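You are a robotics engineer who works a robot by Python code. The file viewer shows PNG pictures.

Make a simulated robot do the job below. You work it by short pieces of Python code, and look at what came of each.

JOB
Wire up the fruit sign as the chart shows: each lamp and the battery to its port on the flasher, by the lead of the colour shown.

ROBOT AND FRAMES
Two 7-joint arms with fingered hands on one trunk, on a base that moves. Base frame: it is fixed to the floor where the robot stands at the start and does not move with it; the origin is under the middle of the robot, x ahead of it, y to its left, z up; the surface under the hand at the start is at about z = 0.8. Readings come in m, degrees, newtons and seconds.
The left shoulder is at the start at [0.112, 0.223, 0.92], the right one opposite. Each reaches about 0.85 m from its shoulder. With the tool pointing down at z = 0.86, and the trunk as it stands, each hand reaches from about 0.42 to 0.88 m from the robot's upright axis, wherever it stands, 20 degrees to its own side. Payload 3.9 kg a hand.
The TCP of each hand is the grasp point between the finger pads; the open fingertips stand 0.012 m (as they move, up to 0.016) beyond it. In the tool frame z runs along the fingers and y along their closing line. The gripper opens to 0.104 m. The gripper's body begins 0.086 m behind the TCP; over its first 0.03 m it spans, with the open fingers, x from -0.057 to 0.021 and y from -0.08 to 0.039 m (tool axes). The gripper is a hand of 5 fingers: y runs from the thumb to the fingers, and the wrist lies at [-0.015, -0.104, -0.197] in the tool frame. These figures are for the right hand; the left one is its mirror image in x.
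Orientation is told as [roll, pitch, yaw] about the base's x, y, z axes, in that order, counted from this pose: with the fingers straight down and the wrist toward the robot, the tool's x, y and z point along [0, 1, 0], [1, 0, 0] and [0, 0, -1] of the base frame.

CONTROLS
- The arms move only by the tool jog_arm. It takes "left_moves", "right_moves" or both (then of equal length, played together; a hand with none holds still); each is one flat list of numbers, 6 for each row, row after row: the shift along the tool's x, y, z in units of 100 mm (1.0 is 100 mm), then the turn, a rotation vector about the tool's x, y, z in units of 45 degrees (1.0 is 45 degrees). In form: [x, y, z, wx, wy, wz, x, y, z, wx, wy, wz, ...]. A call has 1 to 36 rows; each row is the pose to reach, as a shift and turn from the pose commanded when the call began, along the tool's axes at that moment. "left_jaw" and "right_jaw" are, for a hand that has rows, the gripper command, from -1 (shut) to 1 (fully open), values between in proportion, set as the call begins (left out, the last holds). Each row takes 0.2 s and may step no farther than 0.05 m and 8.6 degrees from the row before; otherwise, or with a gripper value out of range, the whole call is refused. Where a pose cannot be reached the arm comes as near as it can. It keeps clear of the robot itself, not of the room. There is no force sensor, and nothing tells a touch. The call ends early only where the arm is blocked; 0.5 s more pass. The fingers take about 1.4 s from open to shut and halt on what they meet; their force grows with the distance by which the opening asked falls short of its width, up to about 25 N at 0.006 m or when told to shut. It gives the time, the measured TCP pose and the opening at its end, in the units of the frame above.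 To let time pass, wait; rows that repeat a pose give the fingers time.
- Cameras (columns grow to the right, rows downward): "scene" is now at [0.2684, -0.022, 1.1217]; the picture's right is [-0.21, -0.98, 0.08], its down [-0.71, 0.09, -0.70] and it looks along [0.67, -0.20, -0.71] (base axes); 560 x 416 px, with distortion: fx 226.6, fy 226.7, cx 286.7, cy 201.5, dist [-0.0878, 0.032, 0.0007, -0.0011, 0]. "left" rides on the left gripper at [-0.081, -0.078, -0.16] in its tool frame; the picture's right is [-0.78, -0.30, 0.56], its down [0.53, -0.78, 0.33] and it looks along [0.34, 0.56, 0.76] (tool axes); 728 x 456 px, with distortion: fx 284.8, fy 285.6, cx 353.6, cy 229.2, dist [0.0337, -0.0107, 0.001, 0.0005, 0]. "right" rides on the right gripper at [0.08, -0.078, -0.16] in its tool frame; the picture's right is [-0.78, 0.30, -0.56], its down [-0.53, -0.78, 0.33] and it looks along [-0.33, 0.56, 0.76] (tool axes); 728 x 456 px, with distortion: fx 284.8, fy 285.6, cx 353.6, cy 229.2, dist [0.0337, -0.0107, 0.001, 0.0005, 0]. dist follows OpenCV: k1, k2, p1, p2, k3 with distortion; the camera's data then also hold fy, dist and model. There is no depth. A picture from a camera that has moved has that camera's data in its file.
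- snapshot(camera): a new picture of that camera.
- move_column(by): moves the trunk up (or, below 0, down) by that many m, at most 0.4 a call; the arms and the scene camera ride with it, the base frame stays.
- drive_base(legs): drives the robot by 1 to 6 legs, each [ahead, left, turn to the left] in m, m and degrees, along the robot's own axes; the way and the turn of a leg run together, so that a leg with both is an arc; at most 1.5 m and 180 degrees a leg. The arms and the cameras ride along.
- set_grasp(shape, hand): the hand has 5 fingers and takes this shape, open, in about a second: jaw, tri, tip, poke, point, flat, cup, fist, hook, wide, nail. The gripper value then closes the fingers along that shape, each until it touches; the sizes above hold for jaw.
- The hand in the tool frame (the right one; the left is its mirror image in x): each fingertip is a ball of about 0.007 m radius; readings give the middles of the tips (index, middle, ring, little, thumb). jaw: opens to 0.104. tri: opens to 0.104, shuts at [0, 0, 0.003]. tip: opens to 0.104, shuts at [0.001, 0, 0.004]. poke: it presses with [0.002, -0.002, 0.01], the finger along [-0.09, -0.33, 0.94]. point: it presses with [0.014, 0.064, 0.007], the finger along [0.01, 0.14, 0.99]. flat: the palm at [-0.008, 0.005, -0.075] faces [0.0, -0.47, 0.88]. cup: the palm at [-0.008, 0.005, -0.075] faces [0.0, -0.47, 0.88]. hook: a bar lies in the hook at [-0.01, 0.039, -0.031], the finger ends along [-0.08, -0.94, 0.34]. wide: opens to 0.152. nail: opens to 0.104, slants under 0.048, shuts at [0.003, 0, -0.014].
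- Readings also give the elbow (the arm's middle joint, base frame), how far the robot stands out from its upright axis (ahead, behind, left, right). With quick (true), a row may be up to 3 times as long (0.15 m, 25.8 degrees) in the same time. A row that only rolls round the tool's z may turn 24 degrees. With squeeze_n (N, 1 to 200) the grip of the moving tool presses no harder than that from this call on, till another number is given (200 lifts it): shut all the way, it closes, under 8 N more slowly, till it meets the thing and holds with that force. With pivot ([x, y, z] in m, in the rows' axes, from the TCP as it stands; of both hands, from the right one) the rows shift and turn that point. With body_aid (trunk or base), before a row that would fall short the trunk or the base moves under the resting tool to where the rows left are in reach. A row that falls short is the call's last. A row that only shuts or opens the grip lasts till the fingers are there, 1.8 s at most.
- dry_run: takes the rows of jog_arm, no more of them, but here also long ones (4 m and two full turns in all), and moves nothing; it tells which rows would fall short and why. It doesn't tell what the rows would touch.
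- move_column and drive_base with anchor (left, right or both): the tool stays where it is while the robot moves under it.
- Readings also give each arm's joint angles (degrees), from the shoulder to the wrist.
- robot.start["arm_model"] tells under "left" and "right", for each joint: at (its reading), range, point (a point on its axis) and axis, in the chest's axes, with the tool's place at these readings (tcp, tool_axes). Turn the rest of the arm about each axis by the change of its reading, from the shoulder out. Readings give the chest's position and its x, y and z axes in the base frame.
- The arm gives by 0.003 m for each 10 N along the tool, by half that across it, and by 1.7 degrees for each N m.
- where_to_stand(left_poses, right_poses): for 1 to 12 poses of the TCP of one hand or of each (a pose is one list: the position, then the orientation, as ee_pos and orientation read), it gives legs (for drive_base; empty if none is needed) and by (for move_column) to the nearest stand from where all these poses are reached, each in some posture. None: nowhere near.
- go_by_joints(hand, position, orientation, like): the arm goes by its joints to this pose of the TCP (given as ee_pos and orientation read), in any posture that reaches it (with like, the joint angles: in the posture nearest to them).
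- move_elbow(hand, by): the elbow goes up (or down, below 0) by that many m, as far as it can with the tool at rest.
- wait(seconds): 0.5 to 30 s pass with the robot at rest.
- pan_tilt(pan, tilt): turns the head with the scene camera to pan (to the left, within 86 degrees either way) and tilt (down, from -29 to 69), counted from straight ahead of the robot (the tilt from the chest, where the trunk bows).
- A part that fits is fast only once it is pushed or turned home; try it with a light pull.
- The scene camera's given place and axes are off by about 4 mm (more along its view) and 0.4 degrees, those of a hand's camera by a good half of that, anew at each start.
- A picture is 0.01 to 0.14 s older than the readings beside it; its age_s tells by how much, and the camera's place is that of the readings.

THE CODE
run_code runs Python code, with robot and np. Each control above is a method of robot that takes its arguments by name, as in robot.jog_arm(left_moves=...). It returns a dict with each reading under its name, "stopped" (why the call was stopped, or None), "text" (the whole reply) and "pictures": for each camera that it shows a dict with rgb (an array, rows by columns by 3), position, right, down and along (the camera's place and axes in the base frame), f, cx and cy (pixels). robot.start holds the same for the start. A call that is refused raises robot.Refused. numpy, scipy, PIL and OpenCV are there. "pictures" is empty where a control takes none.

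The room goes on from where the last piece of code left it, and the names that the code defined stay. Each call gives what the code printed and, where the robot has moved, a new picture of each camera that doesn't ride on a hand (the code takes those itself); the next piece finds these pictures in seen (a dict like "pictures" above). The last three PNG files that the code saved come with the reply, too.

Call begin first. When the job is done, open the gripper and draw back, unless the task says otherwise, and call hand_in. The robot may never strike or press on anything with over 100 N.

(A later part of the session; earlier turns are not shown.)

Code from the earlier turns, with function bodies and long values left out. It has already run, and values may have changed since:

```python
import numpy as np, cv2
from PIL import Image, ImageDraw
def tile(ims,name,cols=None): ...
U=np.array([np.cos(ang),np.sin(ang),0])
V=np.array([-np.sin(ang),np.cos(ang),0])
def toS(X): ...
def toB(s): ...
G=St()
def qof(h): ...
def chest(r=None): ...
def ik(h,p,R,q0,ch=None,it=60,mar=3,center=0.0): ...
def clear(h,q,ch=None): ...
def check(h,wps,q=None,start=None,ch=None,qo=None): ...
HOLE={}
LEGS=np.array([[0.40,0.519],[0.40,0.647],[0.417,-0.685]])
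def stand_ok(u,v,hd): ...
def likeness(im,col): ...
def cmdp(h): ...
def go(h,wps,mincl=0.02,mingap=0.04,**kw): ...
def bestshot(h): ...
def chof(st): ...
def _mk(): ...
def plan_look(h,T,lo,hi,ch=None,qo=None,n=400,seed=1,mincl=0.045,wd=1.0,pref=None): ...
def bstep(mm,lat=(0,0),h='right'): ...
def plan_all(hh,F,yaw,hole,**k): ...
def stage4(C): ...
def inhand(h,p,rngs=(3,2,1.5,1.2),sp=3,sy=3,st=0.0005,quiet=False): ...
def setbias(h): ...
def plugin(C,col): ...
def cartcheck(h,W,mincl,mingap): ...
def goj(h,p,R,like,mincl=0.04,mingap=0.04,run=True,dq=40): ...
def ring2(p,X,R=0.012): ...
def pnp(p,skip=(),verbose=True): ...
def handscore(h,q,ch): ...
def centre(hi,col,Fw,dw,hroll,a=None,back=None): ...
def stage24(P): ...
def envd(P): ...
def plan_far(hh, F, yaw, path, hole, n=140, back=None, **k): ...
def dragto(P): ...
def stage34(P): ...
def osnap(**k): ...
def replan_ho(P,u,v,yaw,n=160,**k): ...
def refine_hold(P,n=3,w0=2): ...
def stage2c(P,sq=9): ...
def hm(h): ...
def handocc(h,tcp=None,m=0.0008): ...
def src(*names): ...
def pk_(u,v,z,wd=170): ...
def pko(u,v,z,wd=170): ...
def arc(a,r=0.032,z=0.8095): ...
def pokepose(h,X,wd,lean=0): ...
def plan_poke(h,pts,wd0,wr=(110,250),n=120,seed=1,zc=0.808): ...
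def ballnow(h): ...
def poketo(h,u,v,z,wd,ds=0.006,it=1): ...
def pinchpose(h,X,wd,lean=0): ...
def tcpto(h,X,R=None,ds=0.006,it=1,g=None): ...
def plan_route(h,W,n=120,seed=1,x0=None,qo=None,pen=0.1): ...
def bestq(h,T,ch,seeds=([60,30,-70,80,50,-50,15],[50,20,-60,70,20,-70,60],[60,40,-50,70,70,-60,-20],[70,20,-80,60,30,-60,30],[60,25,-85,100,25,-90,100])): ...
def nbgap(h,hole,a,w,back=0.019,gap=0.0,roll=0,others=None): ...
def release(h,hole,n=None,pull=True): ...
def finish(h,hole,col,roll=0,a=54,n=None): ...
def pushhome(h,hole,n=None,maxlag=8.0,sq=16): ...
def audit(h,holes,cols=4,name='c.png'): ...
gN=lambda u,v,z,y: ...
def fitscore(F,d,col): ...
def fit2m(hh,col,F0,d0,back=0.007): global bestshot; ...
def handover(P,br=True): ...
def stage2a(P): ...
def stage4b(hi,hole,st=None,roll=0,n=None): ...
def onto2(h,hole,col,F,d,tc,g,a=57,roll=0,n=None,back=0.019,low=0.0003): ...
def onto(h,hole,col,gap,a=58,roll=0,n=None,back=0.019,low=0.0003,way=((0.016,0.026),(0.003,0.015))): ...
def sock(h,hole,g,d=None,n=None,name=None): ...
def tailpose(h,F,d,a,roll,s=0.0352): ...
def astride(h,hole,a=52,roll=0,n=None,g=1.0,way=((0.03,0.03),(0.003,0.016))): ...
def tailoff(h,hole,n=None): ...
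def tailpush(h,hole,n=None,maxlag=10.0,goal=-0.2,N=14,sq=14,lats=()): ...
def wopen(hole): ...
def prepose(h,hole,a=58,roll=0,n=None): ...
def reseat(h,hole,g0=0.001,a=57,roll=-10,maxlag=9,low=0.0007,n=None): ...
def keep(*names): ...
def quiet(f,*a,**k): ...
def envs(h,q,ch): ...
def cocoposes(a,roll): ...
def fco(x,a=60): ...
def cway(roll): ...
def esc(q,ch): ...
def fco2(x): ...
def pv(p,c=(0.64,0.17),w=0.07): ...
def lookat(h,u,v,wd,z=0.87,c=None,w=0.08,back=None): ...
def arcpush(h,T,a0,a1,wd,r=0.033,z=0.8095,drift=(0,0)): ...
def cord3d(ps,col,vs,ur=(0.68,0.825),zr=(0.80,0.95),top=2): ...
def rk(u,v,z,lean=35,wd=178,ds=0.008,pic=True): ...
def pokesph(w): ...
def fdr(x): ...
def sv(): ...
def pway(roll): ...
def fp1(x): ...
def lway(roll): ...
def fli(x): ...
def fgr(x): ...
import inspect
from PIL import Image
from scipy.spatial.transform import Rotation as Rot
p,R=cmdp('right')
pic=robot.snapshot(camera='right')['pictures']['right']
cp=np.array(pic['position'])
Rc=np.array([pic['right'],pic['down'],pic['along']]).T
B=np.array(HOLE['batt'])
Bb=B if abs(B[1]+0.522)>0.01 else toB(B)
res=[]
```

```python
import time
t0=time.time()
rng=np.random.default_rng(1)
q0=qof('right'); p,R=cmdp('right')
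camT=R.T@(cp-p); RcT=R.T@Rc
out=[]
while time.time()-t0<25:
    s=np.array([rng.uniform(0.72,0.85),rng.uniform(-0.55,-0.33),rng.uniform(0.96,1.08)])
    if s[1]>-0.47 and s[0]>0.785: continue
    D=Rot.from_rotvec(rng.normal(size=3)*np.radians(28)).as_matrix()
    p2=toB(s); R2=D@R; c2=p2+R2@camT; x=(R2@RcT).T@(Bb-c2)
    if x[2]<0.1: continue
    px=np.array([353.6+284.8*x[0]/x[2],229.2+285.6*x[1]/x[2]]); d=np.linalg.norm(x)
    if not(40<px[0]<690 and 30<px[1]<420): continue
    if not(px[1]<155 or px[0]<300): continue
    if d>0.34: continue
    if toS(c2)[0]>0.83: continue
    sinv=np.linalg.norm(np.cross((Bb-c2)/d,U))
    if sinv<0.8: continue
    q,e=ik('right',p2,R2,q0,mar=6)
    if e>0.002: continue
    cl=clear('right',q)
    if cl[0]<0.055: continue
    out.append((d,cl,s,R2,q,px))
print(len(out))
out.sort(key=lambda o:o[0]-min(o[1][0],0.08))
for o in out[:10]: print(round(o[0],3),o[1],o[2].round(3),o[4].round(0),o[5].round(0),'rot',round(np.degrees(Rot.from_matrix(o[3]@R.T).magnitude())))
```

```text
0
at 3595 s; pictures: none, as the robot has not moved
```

```python
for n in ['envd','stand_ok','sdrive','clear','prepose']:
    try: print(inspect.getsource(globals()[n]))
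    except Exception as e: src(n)
print([k for k in vars(G)] if hasattr(G,'__dict__') else type(G))
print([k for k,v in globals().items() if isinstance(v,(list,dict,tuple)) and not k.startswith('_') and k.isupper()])
```

```text
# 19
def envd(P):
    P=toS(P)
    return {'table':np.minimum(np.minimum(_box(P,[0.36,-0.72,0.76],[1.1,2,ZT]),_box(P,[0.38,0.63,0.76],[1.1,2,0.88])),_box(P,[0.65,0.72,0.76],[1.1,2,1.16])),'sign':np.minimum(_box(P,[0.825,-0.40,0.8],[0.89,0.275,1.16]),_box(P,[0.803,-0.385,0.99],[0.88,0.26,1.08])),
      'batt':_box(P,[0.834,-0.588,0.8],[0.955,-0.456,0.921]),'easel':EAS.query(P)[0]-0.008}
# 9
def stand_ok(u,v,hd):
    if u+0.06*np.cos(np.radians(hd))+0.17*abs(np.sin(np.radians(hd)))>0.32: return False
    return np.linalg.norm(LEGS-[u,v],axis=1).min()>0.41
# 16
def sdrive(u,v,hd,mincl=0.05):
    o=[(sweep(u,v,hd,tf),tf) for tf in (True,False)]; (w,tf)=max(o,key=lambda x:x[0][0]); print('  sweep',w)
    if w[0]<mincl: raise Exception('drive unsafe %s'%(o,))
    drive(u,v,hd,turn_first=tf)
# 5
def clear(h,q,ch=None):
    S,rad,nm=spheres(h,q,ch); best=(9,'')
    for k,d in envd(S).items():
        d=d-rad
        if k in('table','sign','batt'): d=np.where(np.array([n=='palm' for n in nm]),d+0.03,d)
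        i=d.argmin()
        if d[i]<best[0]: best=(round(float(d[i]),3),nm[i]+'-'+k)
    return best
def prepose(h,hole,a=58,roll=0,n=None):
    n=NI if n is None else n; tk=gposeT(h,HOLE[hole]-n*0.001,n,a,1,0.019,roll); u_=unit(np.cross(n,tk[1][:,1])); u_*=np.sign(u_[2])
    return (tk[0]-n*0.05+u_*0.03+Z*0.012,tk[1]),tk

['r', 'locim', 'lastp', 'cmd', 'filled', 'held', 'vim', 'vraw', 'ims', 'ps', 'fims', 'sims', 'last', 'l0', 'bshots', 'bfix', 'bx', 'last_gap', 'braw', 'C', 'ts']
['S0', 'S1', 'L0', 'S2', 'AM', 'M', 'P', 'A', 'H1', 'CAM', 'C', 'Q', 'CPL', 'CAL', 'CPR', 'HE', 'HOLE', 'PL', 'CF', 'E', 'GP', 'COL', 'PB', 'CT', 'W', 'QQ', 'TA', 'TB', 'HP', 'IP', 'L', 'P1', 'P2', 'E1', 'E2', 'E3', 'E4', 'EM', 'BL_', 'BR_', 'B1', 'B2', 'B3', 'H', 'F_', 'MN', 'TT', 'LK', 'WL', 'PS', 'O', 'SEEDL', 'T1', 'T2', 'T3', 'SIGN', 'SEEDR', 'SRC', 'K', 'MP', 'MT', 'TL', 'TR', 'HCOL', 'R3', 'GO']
at 3595 s; pictures: none, as the robot has not moved
```

```python
import types
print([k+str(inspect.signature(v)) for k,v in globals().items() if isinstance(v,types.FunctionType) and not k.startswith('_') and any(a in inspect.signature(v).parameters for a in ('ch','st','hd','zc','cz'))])
print(LEGS)
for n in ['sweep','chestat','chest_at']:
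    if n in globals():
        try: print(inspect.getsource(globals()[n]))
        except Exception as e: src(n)
```

```text
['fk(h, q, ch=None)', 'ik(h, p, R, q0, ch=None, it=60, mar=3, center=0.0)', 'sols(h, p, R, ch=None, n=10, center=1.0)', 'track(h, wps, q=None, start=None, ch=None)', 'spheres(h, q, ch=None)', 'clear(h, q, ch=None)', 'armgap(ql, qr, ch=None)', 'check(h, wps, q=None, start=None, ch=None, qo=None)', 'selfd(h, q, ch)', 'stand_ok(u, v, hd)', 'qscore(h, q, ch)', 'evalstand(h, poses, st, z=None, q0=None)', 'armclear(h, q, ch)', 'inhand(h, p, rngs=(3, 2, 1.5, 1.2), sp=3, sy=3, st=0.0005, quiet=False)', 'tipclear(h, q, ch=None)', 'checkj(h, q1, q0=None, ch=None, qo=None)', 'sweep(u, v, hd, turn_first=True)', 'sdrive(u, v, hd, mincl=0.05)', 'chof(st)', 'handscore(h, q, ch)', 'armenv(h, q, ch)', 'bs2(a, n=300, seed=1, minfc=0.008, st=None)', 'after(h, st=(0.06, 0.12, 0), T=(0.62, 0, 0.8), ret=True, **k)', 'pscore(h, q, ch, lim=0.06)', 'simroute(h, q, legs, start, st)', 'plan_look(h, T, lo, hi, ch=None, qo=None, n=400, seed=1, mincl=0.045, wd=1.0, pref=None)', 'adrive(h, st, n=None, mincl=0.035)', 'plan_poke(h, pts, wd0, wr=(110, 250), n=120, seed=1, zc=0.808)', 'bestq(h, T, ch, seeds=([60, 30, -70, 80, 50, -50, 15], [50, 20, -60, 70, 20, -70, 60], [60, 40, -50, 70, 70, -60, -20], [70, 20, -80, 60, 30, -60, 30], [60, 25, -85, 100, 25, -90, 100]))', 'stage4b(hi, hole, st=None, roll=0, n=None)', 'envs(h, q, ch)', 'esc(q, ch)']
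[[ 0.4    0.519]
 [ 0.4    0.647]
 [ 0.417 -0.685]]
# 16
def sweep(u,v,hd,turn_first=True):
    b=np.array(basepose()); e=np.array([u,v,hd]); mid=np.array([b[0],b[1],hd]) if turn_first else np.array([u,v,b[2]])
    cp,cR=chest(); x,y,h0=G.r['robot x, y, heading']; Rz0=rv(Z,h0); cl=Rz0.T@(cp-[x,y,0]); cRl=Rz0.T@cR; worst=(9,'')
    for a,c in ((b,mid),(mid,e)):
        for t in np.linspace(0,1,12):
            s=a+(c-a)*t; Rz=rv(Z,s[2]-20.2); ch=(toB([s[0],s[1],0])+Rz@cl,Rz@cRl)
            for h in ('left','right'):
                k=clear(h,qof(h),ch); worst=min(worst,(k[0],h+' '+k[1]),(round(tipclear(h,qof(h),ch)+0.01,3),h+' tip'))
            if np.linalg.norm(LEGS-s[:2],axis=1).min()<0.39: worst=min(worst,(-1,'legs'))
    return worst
at 3595 s; pictures: none, as the robot has not moved
```

```python
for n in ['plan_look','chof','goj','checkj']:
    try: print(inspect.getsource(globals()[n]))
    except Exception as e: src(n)
```

```text
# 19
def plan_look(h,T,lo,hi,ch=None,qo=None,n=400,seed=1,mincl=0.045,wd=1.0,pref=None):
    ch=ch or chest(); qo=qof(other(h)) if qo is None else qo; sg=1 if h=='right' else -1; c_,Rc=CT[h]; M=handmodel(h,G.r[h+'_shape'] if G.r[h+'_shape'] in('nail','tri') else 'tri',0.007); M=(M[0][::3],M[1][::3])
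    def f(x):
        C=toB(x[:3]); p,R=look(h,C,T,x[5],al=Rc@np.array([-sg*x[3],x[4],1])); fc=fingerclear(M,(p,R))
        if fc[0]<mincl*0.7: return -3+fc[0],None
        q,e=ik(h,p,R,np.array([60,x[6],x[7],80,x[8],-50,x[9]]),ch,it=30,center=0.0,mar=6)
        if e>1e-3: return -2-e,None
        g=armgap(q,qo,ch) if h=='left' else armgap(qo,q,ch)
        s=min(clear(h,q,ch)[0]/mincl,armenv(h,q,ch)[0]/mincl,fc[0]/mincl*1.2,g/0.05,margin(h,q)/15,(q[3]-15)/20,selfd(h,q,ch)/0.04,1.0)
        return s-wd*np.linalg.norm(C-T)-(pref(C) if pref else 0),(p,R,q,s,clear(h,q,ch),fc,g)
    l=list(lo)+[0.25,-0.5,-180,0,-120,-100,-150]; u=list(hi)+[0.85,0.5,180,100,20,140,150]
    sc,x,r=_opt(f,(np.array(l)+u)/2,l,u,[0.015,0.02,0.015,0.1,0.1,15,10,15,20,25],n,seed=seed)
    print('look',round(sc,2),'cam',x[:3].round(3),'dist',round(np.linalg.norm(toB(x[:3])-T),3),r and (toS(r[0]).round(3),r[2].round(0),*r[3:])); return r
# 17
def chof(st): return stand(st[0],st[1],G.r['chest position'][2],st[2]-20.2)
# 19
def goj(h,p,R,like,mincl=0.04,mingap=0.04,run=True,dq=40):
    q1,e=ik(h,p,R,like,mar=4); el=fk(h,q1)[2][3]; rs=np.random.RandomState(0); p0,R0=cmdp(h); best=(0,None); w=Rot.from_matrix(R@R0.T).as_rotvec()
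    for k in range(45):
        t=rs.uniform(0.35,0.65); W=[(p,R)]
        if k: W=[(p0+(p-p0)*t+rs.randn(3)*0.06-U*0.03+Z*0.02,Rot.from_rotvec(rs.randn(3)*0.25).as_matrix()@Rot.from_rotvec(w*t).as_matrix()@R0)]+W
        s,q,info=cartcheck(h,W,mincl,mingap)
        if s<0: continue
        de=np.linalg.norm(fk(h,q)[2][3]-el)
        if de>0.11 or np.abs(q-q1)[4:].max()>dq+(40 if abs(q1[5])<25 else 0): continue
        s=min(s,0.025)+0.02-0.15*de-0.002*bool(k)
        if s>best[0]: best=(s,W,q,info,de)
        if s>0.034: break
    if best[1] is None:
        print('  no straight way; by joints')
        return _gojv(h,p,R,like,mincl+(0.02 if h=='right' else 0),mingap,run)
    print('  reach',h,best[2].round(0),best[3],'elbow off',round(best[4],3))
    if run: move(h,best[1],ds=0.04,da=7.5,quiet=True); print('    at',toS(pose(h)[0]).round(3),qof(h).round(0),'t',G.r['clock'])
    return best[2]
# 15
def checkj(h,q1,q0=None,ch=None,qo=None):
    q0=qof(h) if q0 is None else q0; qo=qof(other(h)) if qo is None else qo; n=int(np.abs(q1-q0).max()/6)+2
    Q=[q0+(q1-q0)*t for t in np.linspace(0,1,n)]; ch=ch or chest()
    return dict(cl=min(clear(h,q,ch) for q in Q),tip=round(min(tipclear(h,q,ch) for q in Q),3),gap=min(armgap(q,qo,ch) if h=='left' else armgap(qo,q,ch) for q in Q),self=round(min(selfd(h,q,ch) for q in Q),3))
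at 3595 s; pictures: none, as the robot has not moved
```

```python
T=Bb-U*0.012
pref=lambda C: 0.5*max(0,abs(np.dot((C-T)/np.linalg.norm(C-T),U))-0.55)
LKS={}
for st in (None,(0.075,0.236,11),(0.10,0.10,0),(0.08,-0.05,0)):
    t0=time.time()
    print(st, stand_ok(*st) if st else '')
    LKS[st]=plan_look('right',T,[0.62,-0.62,0.95],[0.82,-0.25,1.22],ch=chof(st) if st else None,n=350,mincl=0.06,pref=pref)
    print(round(time.time()-t0))
```

```text
None 
look 0.62 cam [ 0.701 -0.274  1.11 ] dist 0.382 (array([ 0.73 , -0.464,  1.075]), array([ 89.,  52., -88.,  36.,  28., -47.,  27.]), 1.0, (0.06, 'fore-easel'), (0.0562, 'sign'), 0.49)
2
(0.075, 0.236, 11) True
look 0.63 cam [ 0.676 -0.31   1.105] dist 0.366 (array([ 0.733, -0.497,  1.094]), array([ 83.,  65., -70.,  41.,  25., -46.,  -2.]), 1.0, (0.064, 'fore-easel'), (0.0563, 'sign'), 0.503)
2
(0.1, 0.1, 0) True
look 0.68 cam [ 0.723 -0.357  1.105] dist 0.324 (array([ 0.758, -0.544,  1.061]), array([ 90.,  43., -82.,  36.,  31., -56.,  11.]), 1.0, (0.062, 'fore-easel'), (0.0694, 'sign'), 0.48)
2
(0.08, -0.05, 0) True
look 0.69 cam [ 0.726 -0.391  1.107] dist 0.308 (array([ 0.806, -0.559,  1.048]), array([ 87.,  32., -72.,  37.,  32., -56.,   2.]), 1.0, (0.061, 'fore-easel'), (0.0707, 'sign'), 0.466)
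2
at 3595 s; pictures: none, as the robot has not moved
```

```python
p0_,R0_=cmdp('right')
gs=[]
for i,(dv,ax,ay) in enumerate(((0.03,-15,10),(0.033,-17,8),(0.036,-16,12))):
    D=Rot.from_rotvec(np.radians(ax)*Rc[:,0]+np.radians(ay)*Rc[:,1]).as_matrix()
    go('right',[(p0_+V*dv,D@R0_)],ds=0.015,da=4,quiet=True,mincl=0.055)
    quiet(audit,'right',['batt','coconut','lychee','p9'],name='abo'[i]+'.png')
im=robot.snapshot(camera='right')['pictures']['right']['rgb']
Image.fromarray(im).resize((1456,912)).save('r.png')
keep('a.png','o.png','r.png')
```

```text
in socket batt gap 0.7 tilt(left,up) [-0.3  1.9] off [ 0.2 -0.2] n 54 res 0.13 holes 2
  in socket coconut gap -2.0 tilt(left,up) [ 1.5 -0.3] off [-0.1  0.1] n 53 res 0.09 holes 2
  in socket lychee gap 0.6 tilt(left,up) [ 0.3 -2.1] off [-0.1  0.1] n 56 res 0.09 holes 2
  in socket p9 gap 0.0 tilt(left,up) [ 0.5 -1.9] off [0. 0.] n 56 res 0.09 holes 2
  in socket batt gap 0.2 tilt(left,up) [-1.5 -0.1] off [ 0.3 -0.2] n 55 res 0.12 holes 2
  in socket coconut gap -2.7 tilt(left,up) [2.3 1.3] off [-0.2  0.1] n 56 res 0.16 holes 2
  in socket lychee gap -2.4 tilt(left,up) [ 0.9 -0.4] off [-0.   0.1] n 51 res 0.13 holes 2
  in socket p9 gap -0.1 tilt(left,up) [ 0.6 -2.1] off [0. 0.] n 56 res 0.08 holes 2
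  in socket batt gap 0.7 tilt(left,up) [-1.5 -1.1] off [ 0.1 -0.1] n 49 res 0.08 holes 1
  in socket coconut gap -1.9 tilt(left,up) [ 0.9 -1.8] off [-0.2  0.2] n 50 res 0.08 holes 1
  in socket lychee gap -1.9 tilt(left,up) [ 0.5 -2.3] off [-0.2  0.2] n 49 res 0.15 holes 1
  in socket p9 gap 0.1 tilt(left,up) [ 0.4 -2.8] off [-0.1  0.1] n 56 res 0.08 holes 1
at 3599 s; pictures: scene, b.png, o.png, r.png
```

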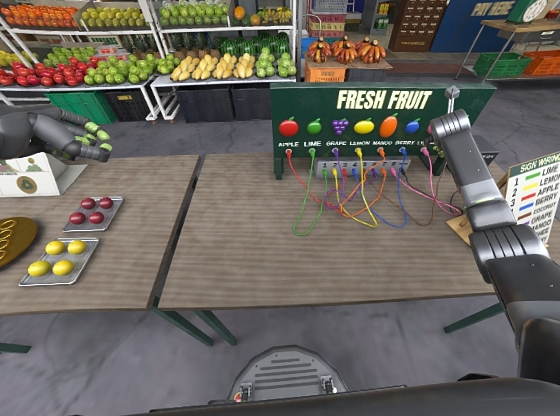

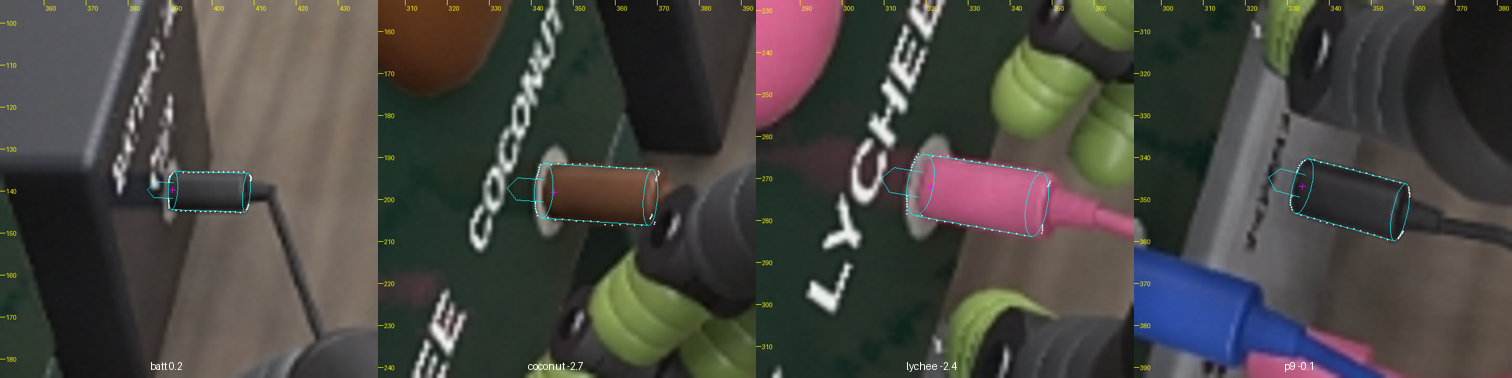

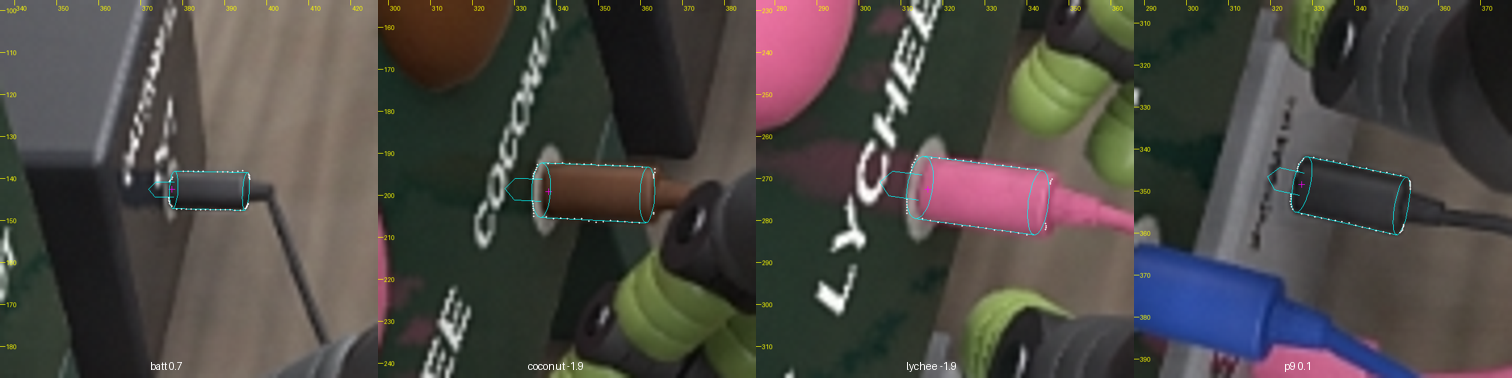

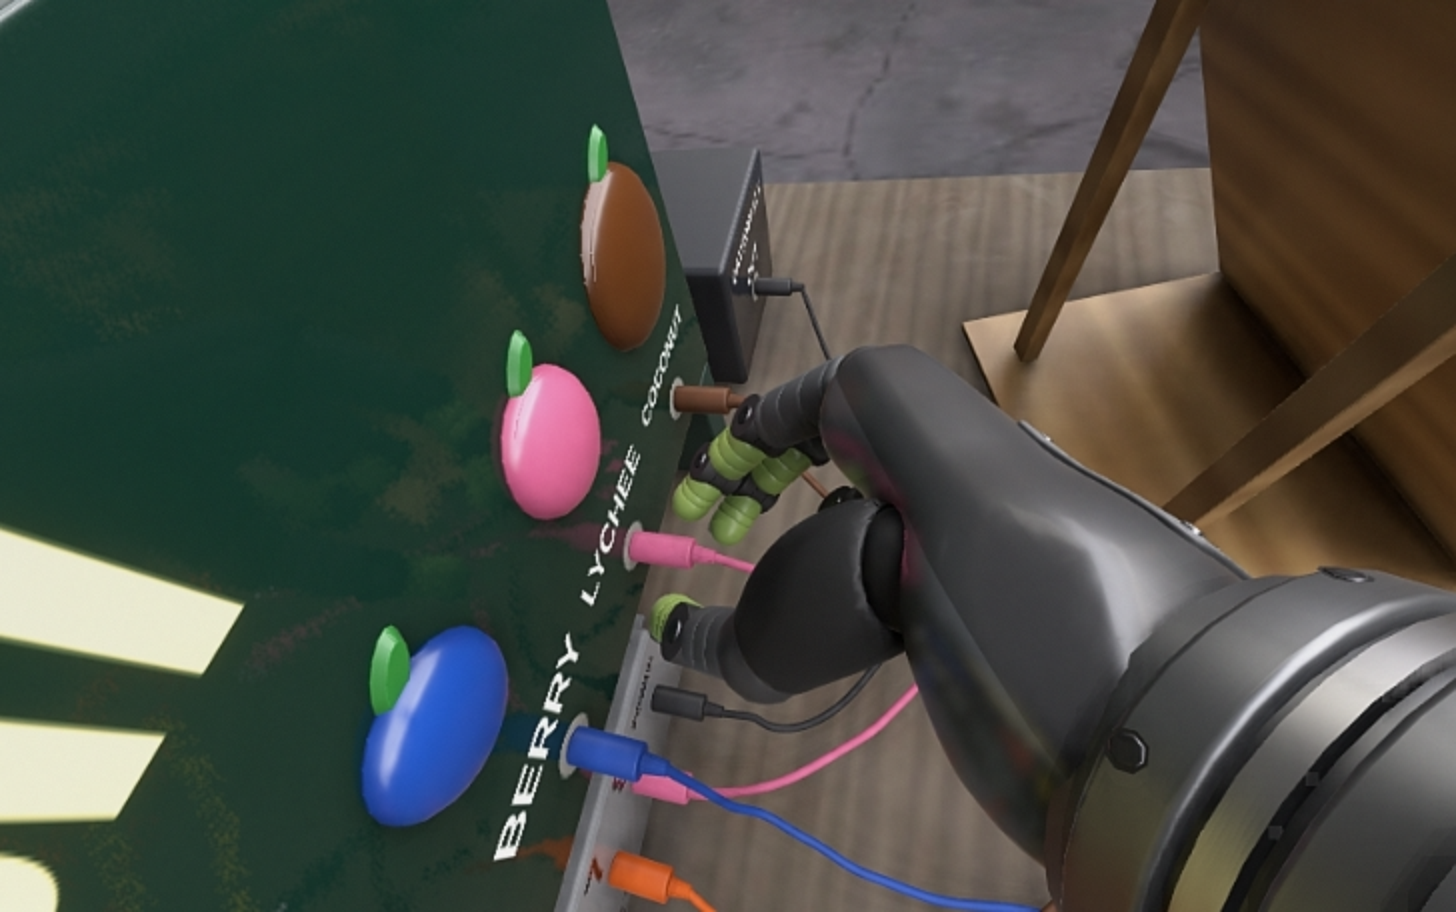

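```python
p,R=cmdp('right'); s=toS(p); print(s)
crops=[]
def zoomhole(ho,pic,w=26,h_=20,sc=12):
    cp_=np.array(pic['position']); Rc_=np.array([pic['right'],pic['down'],pic['along']]).T
    x=Rc_.T@(np.array(HOLE[ho])-U*0.008-cp_); a=x[:2]/x[2]; r2=a@a; a=a*(1+0.0337*r2-0.0107*r2*r2); px=(353.6+284.8*a[0],229.2+285.6*a[1])
    im=Image.fromarray(pic['rgb']).crop((int(px[0])-w,int(px[1])-h_,int(px[0])+w,int(px[1])+h_)).resize((2*w*7,2*h_*7),Image.BICUBIC)
    ImageDraw.Draw(im).text((5,5),ho,fill=(255,255,0)); return im
for v,hs in ((-0.20,['p9','p8','p7','p6']),(-0.16,['p8','p7','p6','p5']),(-0.125,['p7','p6','p5','p4'])):
    go('right',[(toB([s[0]-0.003,v,0.995]),R)],ds=0.02,quiet=True,mincl=0.05)
    pic=robot.snapshot(camera='right')['pictures']['right']
    crops+=[zoomhole(ho,pic) for ho in hs]
    print(v); quiet(audit,'right',hs,name='a.png')
tile(crops,'o.png',cols=4)
Image.fromarray(pic['rgb']).resize((1456,912)).save('r.png')
keep('o.png','r.png')
```

```text
[ 0.783 -0.249  0.99 ]
-0.2
  in socket p9 gap -15.7 tilt(left,up) [0.3 0.8] off [0.1 0. ] n 13 res 0.27 holes 1
  in socket p8 gap 0.4 tilt(left,up) [1.4 3.8] off [-0.1  0. ] n 39 res 0.09 holes 1
  in socket p7 gap 0.3 tilt(left,up) [-0.5 -1.7] off [0.1 0. ] n 56 res 0.09 holes 1
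  in socket p6 gap 1.3 tilt(left,up) [-0.4 -4.5] off [0.3 0.1] n 49 res 0.13 holes 1
-0.16
  in socket p8 gap 1.2 tilt(left,up) [-6.   2.5] off [ 0.3 -0.1] n 7 res 0.39 holes 1
  in socket p7 gap 0.1 tilt(left,up) [-1.  -0.6] off [ 0.2 -0. ] n 37 res 0.06 holes 1
  in socket p6 gap 1.2 tilt(left,up) [-2.  -1.2] off [0. 0.] n 47 res 0.17 holes 1
  in socket p5 gap 0.2 tilt(left,up) [-0.1 -1.9] off [0.2 0.1] n 56 res 0.05 holes 1
-0.125
  in socket p7 gap 1.0 tilt(left,up) [ 1.8 -0.9] off [-0.  0.] n 7 res 0.11 holes 2
  in socket p6 gap 1.1 tilt(left,up) [-1.1 -2.3] off [0.1 0. ] n 39 res 0.06 holes 1
  in socket p5 gap 0.3 tilt(left,up) [ 0.3 -2. ] off [0.1 0. ] n 56 res 0.05 holes 2
  in socket p4 gap 0.2 tilt(left,up) [-0.3 -3. ] off [0.2 0.1] n 56 res 0.09 holes 1
at 3603 s; pictures: scene, a.png, o.png, r.png
```

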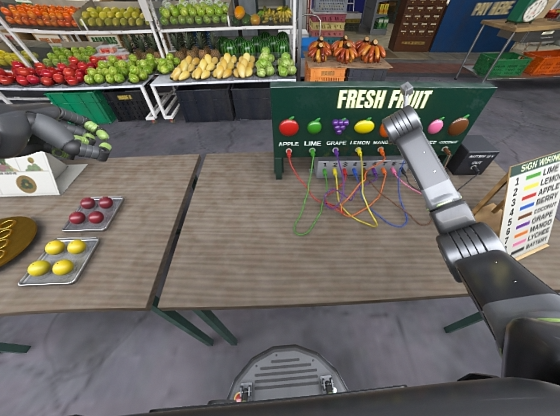

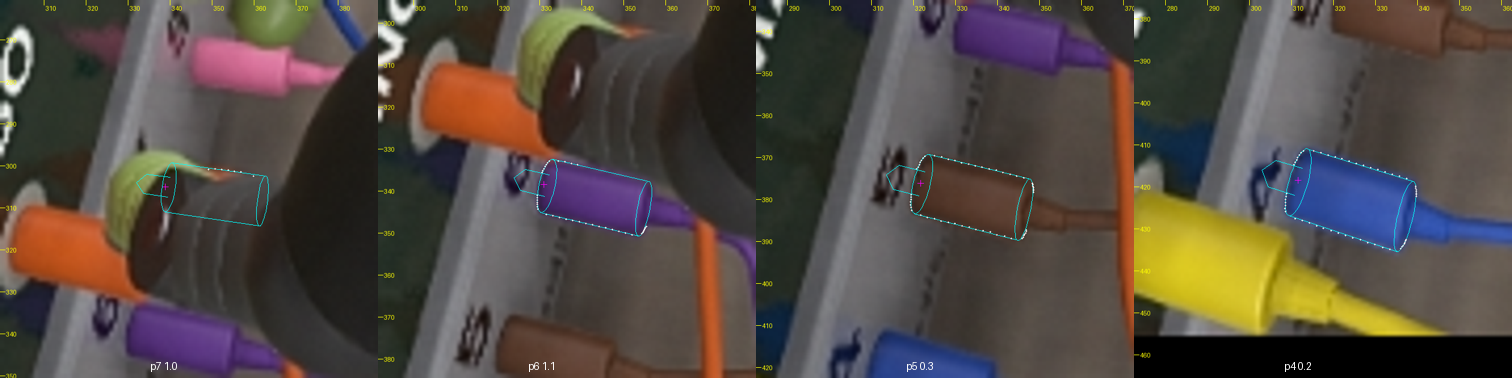

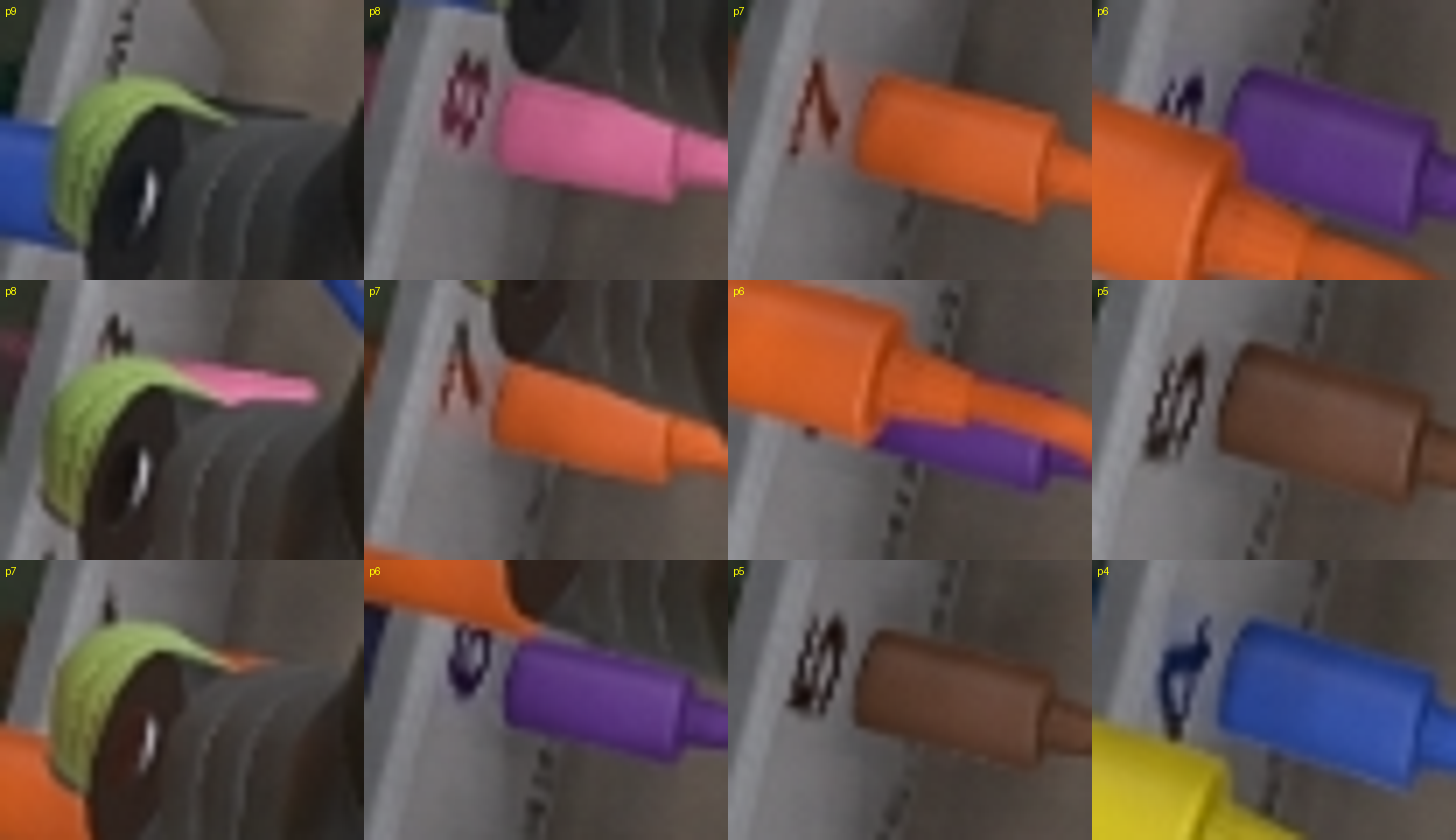

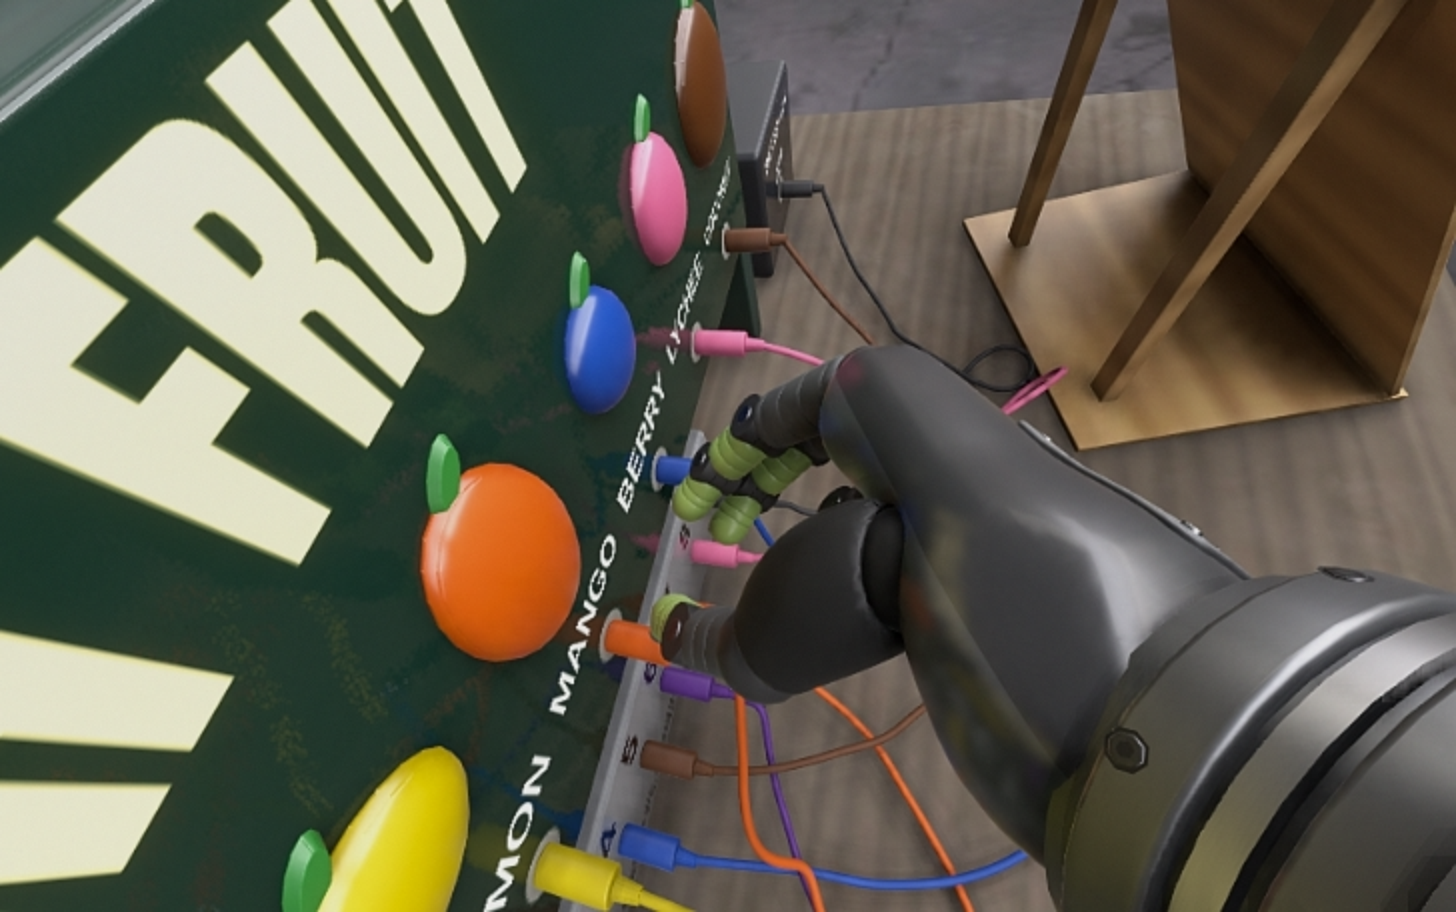

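```python
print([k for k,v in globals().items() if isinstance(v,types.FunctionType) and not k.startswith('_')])
print({k:toS(np.array(v)).round(4).tolist() for k,v in HOLE.items() if k in('p5','p6','p7','mango')})
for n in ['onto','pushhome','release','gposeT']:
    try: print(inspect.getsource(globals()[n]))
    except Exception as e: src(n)
```

```text
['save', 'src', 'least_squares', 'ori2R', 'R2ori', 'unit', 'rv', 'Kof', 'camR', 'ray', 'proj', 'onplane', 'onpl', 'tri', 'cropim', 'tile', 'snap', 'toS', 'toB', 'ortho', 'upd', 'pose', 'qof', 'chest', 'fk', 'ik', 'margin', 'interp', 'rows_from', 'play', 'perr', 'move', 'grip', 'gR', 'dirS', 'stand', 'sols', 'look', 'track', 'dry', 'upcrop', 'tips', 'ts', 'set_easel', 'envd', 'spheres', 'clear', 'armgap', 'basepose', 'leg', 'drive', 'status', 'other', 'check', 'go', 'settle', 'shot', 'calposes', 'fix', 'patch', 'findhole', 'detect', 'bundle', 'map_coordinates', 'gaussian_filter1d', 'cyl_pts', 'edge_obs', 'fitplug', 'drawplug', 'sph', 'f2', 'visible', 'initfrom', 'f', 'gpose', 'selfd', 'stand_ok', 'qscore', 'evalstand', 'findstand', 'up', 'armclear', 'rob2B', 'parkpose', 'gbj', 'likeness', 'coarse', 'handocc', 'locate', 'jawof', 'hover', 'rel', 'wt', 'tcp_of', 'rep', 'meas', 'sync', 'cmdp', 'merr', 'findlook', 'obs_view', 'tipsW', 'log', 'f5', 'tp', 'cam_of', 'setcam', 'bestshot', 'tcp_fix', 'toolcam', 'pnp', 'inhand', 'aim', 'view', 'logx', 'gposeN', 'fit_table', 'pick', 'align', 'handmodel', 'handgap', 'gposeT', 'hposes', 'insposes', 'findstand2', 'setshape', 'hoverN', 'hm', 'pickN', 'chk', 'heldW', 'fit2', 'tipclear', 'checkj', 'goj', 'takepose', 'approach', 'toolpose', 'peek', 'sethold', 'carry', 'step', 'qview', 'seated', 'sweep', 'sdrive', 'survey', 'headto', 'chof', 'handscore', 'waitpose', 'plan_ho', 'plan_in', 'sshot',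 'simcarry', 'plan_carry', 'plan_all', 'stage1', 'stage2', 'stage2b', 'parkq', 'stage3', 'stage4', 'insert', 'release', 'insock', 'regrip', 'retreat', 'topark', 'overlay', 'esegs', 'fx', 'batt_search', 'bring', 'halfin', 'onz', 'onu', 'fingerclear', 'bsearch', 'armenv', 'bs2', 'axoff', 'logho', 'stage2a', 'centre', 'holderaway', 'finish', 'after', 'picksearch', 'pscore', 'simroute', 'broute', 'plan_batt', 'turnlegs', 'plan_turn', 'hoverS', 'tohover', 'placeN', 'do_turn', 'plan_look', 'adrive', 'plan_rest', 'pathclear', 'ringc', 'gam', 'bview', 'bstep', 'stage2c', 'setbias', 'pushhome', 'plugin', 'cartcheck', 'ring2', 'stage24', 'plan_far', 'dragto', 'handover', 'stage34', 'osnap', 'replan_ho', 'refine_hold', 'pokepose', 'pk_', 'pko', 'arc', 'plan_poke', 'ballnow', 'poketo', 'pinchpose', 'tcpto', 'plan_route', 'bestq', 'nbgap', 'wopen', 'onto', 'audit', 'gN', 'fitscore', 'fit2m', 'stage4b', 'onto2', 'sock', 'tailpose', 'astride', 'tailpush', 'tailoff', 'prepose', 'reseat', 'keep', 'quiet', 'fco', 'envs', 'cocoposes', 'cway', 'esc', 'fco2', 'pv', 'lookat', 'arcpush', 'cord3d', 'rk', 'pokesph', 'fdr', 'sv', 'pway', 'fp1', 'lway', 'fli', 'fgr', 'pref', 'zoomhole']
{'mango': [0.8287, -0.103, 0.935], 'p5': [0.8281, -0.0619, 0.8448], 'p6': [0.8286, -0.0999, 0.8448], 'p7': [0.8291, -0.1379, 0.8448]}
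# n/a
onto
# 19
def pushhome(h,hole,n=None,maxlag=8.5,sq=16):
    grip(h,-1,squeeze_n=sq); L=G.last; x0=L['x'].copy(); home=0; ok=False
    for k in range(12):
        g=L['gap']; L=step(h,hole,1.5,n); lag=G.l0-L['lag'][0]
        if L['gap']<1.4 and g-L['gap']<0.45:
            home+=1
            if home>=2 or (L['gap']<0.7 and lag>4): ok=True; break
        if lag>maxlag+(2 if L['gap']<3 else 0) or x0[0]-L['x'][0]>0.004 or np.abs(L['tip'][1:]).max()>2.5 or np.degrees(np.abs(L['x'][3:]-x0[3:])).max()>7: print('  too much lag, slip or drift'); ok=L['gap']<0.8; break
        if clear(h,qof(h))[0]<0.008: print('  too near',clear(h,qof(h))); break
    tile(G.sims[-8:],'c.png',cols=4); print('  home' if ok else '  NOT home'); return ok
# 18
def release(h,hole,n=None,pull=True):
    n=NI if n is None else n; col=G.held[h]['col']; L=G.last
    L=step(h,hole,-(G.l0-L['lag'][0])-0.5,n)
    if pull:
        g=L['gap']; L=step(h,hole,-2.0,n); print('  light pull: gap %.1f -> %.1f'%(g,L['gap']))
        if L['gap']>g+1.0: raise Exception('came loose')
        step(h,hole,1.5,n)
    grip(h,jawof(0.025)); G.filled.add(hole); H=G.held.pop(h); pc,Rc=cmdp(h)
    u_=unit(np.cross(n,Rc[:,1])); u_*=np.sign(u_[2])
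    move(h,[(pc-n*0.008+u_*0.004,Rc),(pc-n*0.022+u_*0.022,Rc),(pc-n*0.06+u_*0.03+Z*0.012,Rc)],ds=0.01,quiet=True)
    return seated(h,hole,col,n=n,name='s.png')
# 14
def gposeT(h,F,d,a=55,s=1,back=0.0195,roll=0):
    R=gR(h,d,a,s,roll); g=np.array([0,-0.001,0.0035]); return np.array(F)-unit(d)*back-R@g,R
at 3603 s; pictures: none, as the robot has not moved
```

```python
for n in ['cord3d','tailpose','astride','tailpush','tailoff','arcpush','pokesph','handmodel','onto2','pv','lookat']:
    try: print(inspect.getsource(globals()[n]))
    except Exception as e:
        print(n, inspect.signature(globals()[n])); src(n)
```

```text
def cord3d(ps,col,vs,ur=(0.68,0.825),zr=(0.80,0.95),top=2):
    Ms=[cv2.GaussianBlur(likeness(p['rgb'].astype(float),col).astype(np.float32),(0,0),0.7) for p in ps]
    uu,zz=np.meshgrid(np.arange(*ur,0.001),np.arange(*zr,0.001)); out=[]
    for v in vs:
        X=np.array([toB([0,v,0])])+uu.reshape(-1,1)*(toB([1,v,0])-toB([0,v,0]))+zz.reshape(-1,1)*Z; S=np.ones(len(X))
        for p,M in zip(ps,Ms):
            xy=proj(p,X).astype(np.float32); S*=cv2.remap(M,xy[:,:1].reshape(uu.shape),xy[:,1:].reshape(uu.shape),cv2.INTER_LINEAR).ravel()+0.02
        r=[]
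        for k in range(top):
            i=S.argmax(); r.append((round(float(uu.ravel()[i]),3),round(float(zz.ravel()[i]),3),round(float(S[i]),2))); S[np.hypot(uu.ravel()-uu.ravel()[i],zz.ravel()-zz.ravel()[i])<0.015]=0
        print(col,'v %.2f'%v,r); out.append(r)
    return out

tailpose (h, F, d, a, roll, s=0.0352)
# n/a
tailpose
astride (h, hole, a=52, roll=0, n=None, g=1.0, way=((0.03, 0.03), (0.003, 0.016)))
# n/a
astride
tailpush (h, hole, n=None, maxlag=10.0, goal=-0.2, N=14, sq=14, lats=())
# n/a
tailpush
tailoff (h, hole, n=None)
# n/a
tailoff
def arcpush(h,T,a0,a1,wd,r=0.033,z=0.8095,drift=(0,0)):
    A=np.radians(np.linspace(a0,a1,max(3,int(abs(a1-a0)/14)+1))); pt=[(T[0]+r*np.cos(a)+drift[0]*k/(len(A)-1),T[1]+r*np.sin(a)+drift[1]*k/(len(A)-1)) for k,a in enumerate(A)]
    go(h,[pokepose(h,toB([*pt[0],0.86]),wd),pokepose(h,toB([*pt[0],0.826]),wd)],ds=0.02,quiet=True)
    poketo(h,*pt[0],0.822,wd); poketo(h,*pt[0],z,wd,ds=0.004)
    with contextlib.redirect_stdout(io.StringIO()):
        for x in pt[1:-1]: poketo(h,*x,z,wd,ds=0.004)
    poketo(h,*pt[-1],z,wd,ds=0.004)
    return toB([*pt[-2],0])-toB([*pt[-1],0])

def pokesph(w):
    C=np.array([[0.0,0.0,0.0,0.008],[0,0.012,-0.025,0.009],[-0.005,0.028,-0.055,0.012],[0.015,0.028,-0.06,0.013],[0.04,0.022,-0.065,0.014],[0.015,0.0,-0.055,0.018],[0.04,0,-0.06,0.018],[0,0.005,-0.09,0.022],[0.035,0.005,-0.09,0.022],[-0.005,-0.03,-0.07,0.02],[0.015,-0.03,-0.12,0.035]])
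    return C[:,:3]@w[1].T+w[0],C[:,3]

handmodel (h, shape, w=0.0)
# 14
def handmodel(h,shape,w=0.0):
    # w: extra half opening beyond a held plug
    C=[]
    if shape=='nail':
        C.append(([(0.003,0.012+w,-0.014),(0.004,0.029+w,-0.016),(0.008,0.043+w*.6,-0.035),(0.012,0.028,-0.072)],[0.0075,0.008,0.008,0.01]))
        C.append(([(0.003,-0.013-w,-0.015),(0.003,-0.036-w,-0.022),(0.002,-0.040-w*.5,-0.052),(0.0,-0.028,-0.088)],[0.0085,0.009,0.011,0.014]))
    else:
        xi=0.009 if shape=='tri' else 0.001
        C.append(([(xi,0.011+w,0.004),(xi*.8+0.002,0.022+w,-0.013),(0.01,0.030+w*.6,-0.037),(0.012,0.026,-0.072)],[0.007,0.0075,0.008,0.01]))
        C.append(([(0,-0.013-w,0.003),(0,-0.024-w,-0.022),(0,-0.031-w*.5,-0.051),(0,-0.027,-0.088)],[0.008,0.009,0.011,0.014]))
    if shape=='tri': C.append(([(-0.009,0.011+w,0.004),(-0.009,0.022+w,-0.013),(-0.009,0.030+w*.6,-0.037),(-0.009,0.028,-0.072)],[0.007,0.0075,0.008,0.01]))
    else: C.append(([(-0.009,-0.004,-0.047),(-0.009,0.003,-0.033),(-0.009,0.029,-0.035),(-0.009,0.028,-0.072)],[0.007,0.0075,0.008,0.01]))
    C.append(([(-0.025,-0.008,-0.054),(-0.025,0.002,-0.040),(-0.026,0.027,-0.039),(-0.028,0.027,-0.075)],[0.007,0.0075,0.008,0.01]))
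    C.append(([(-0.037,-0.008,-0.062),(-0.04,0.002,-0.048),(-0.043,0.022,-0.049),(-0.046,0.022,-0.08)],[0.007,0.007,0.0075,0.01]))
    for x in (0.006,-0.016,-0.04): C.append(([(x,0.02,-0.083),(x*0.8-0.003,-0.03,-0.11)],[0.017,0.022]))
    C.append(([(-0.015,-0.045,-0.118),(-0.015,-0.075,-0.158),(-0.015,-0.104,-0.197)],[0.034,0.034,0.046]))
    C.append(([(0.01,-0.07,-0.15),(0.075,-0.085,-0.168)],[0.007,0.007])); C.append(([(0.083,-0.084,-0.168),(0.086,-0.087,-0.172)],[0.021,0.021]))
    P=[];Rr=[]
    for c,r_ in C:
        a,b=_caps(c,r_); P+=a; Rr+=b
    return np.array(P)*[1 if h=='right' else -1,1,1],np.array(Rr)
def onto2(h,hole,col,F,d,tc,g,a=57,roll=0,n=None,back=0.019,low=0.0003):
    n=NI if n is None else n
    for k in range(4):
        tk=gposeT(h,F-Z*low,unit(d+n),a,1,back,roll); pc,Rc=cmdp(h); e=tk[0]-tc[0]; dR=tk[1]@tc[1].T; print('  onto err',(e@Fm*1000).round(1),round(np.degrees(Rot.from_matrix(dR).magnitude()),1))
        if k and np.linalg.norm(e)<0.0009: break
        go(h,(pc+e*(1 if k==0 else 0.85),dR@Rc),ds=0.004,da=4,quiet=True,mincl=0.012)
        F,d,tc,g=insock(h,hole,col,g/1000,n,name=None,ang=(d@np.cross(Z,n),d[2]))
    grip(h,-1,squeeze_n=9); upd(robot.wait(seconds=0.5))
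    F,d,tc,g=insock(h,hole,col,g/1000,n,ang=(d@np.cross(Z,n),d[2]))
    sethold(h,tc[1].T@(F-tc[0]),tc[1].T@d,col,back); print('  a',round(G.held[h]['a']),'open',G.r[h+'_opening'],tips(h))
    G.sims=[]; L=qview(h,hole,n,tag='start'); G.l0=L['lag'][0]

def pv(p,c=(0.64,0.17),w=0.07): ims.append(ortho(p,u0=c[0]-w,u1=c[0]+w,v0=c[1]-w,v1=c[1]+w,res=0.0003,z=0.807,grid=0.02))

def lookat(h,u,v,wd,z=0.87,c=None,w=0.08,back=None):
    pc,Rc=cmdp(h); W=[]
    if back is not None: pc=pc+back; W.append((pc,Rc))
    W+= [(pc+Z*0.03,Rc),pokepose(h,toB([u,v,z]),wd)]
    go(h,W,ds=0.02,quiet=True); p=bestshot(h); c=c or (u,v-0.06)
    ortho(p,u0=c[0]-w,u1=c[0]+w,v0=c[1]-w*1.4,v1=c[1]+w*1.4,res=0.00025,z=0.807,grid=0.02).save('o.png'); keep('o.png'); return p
at 3603 s; pictures: none, as the robot has not moved
```

```python
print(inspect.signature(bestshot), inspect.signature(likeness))
p,Rg=cmdp('right')
Rs=R0_
PSc=[bestshot('right')]
for (u,v,z,R_) in ((0.775,-0.07,1.0,Rg),(0.77,-0.0,1.0,Rg),(0.74,0.01,1.0,Rs),(0.74,-0.06,1.0,Rs),(0.74,-0.13,1.0,Rs),(0.745,-0.19,1.0,Rs)):
    go('right',[(toB([u,v,z]),R_)],ds=0.025,da=5,quiet=True,mincl=0.05)
    PSc.append(bestshot('right'))
tile([Image.fromarray(p['rgb']) for p in PSc],'o.png',cols=2); keep('o.png')
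```

```text
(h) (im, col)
at 3612 s; pictures: scene, o.png
```

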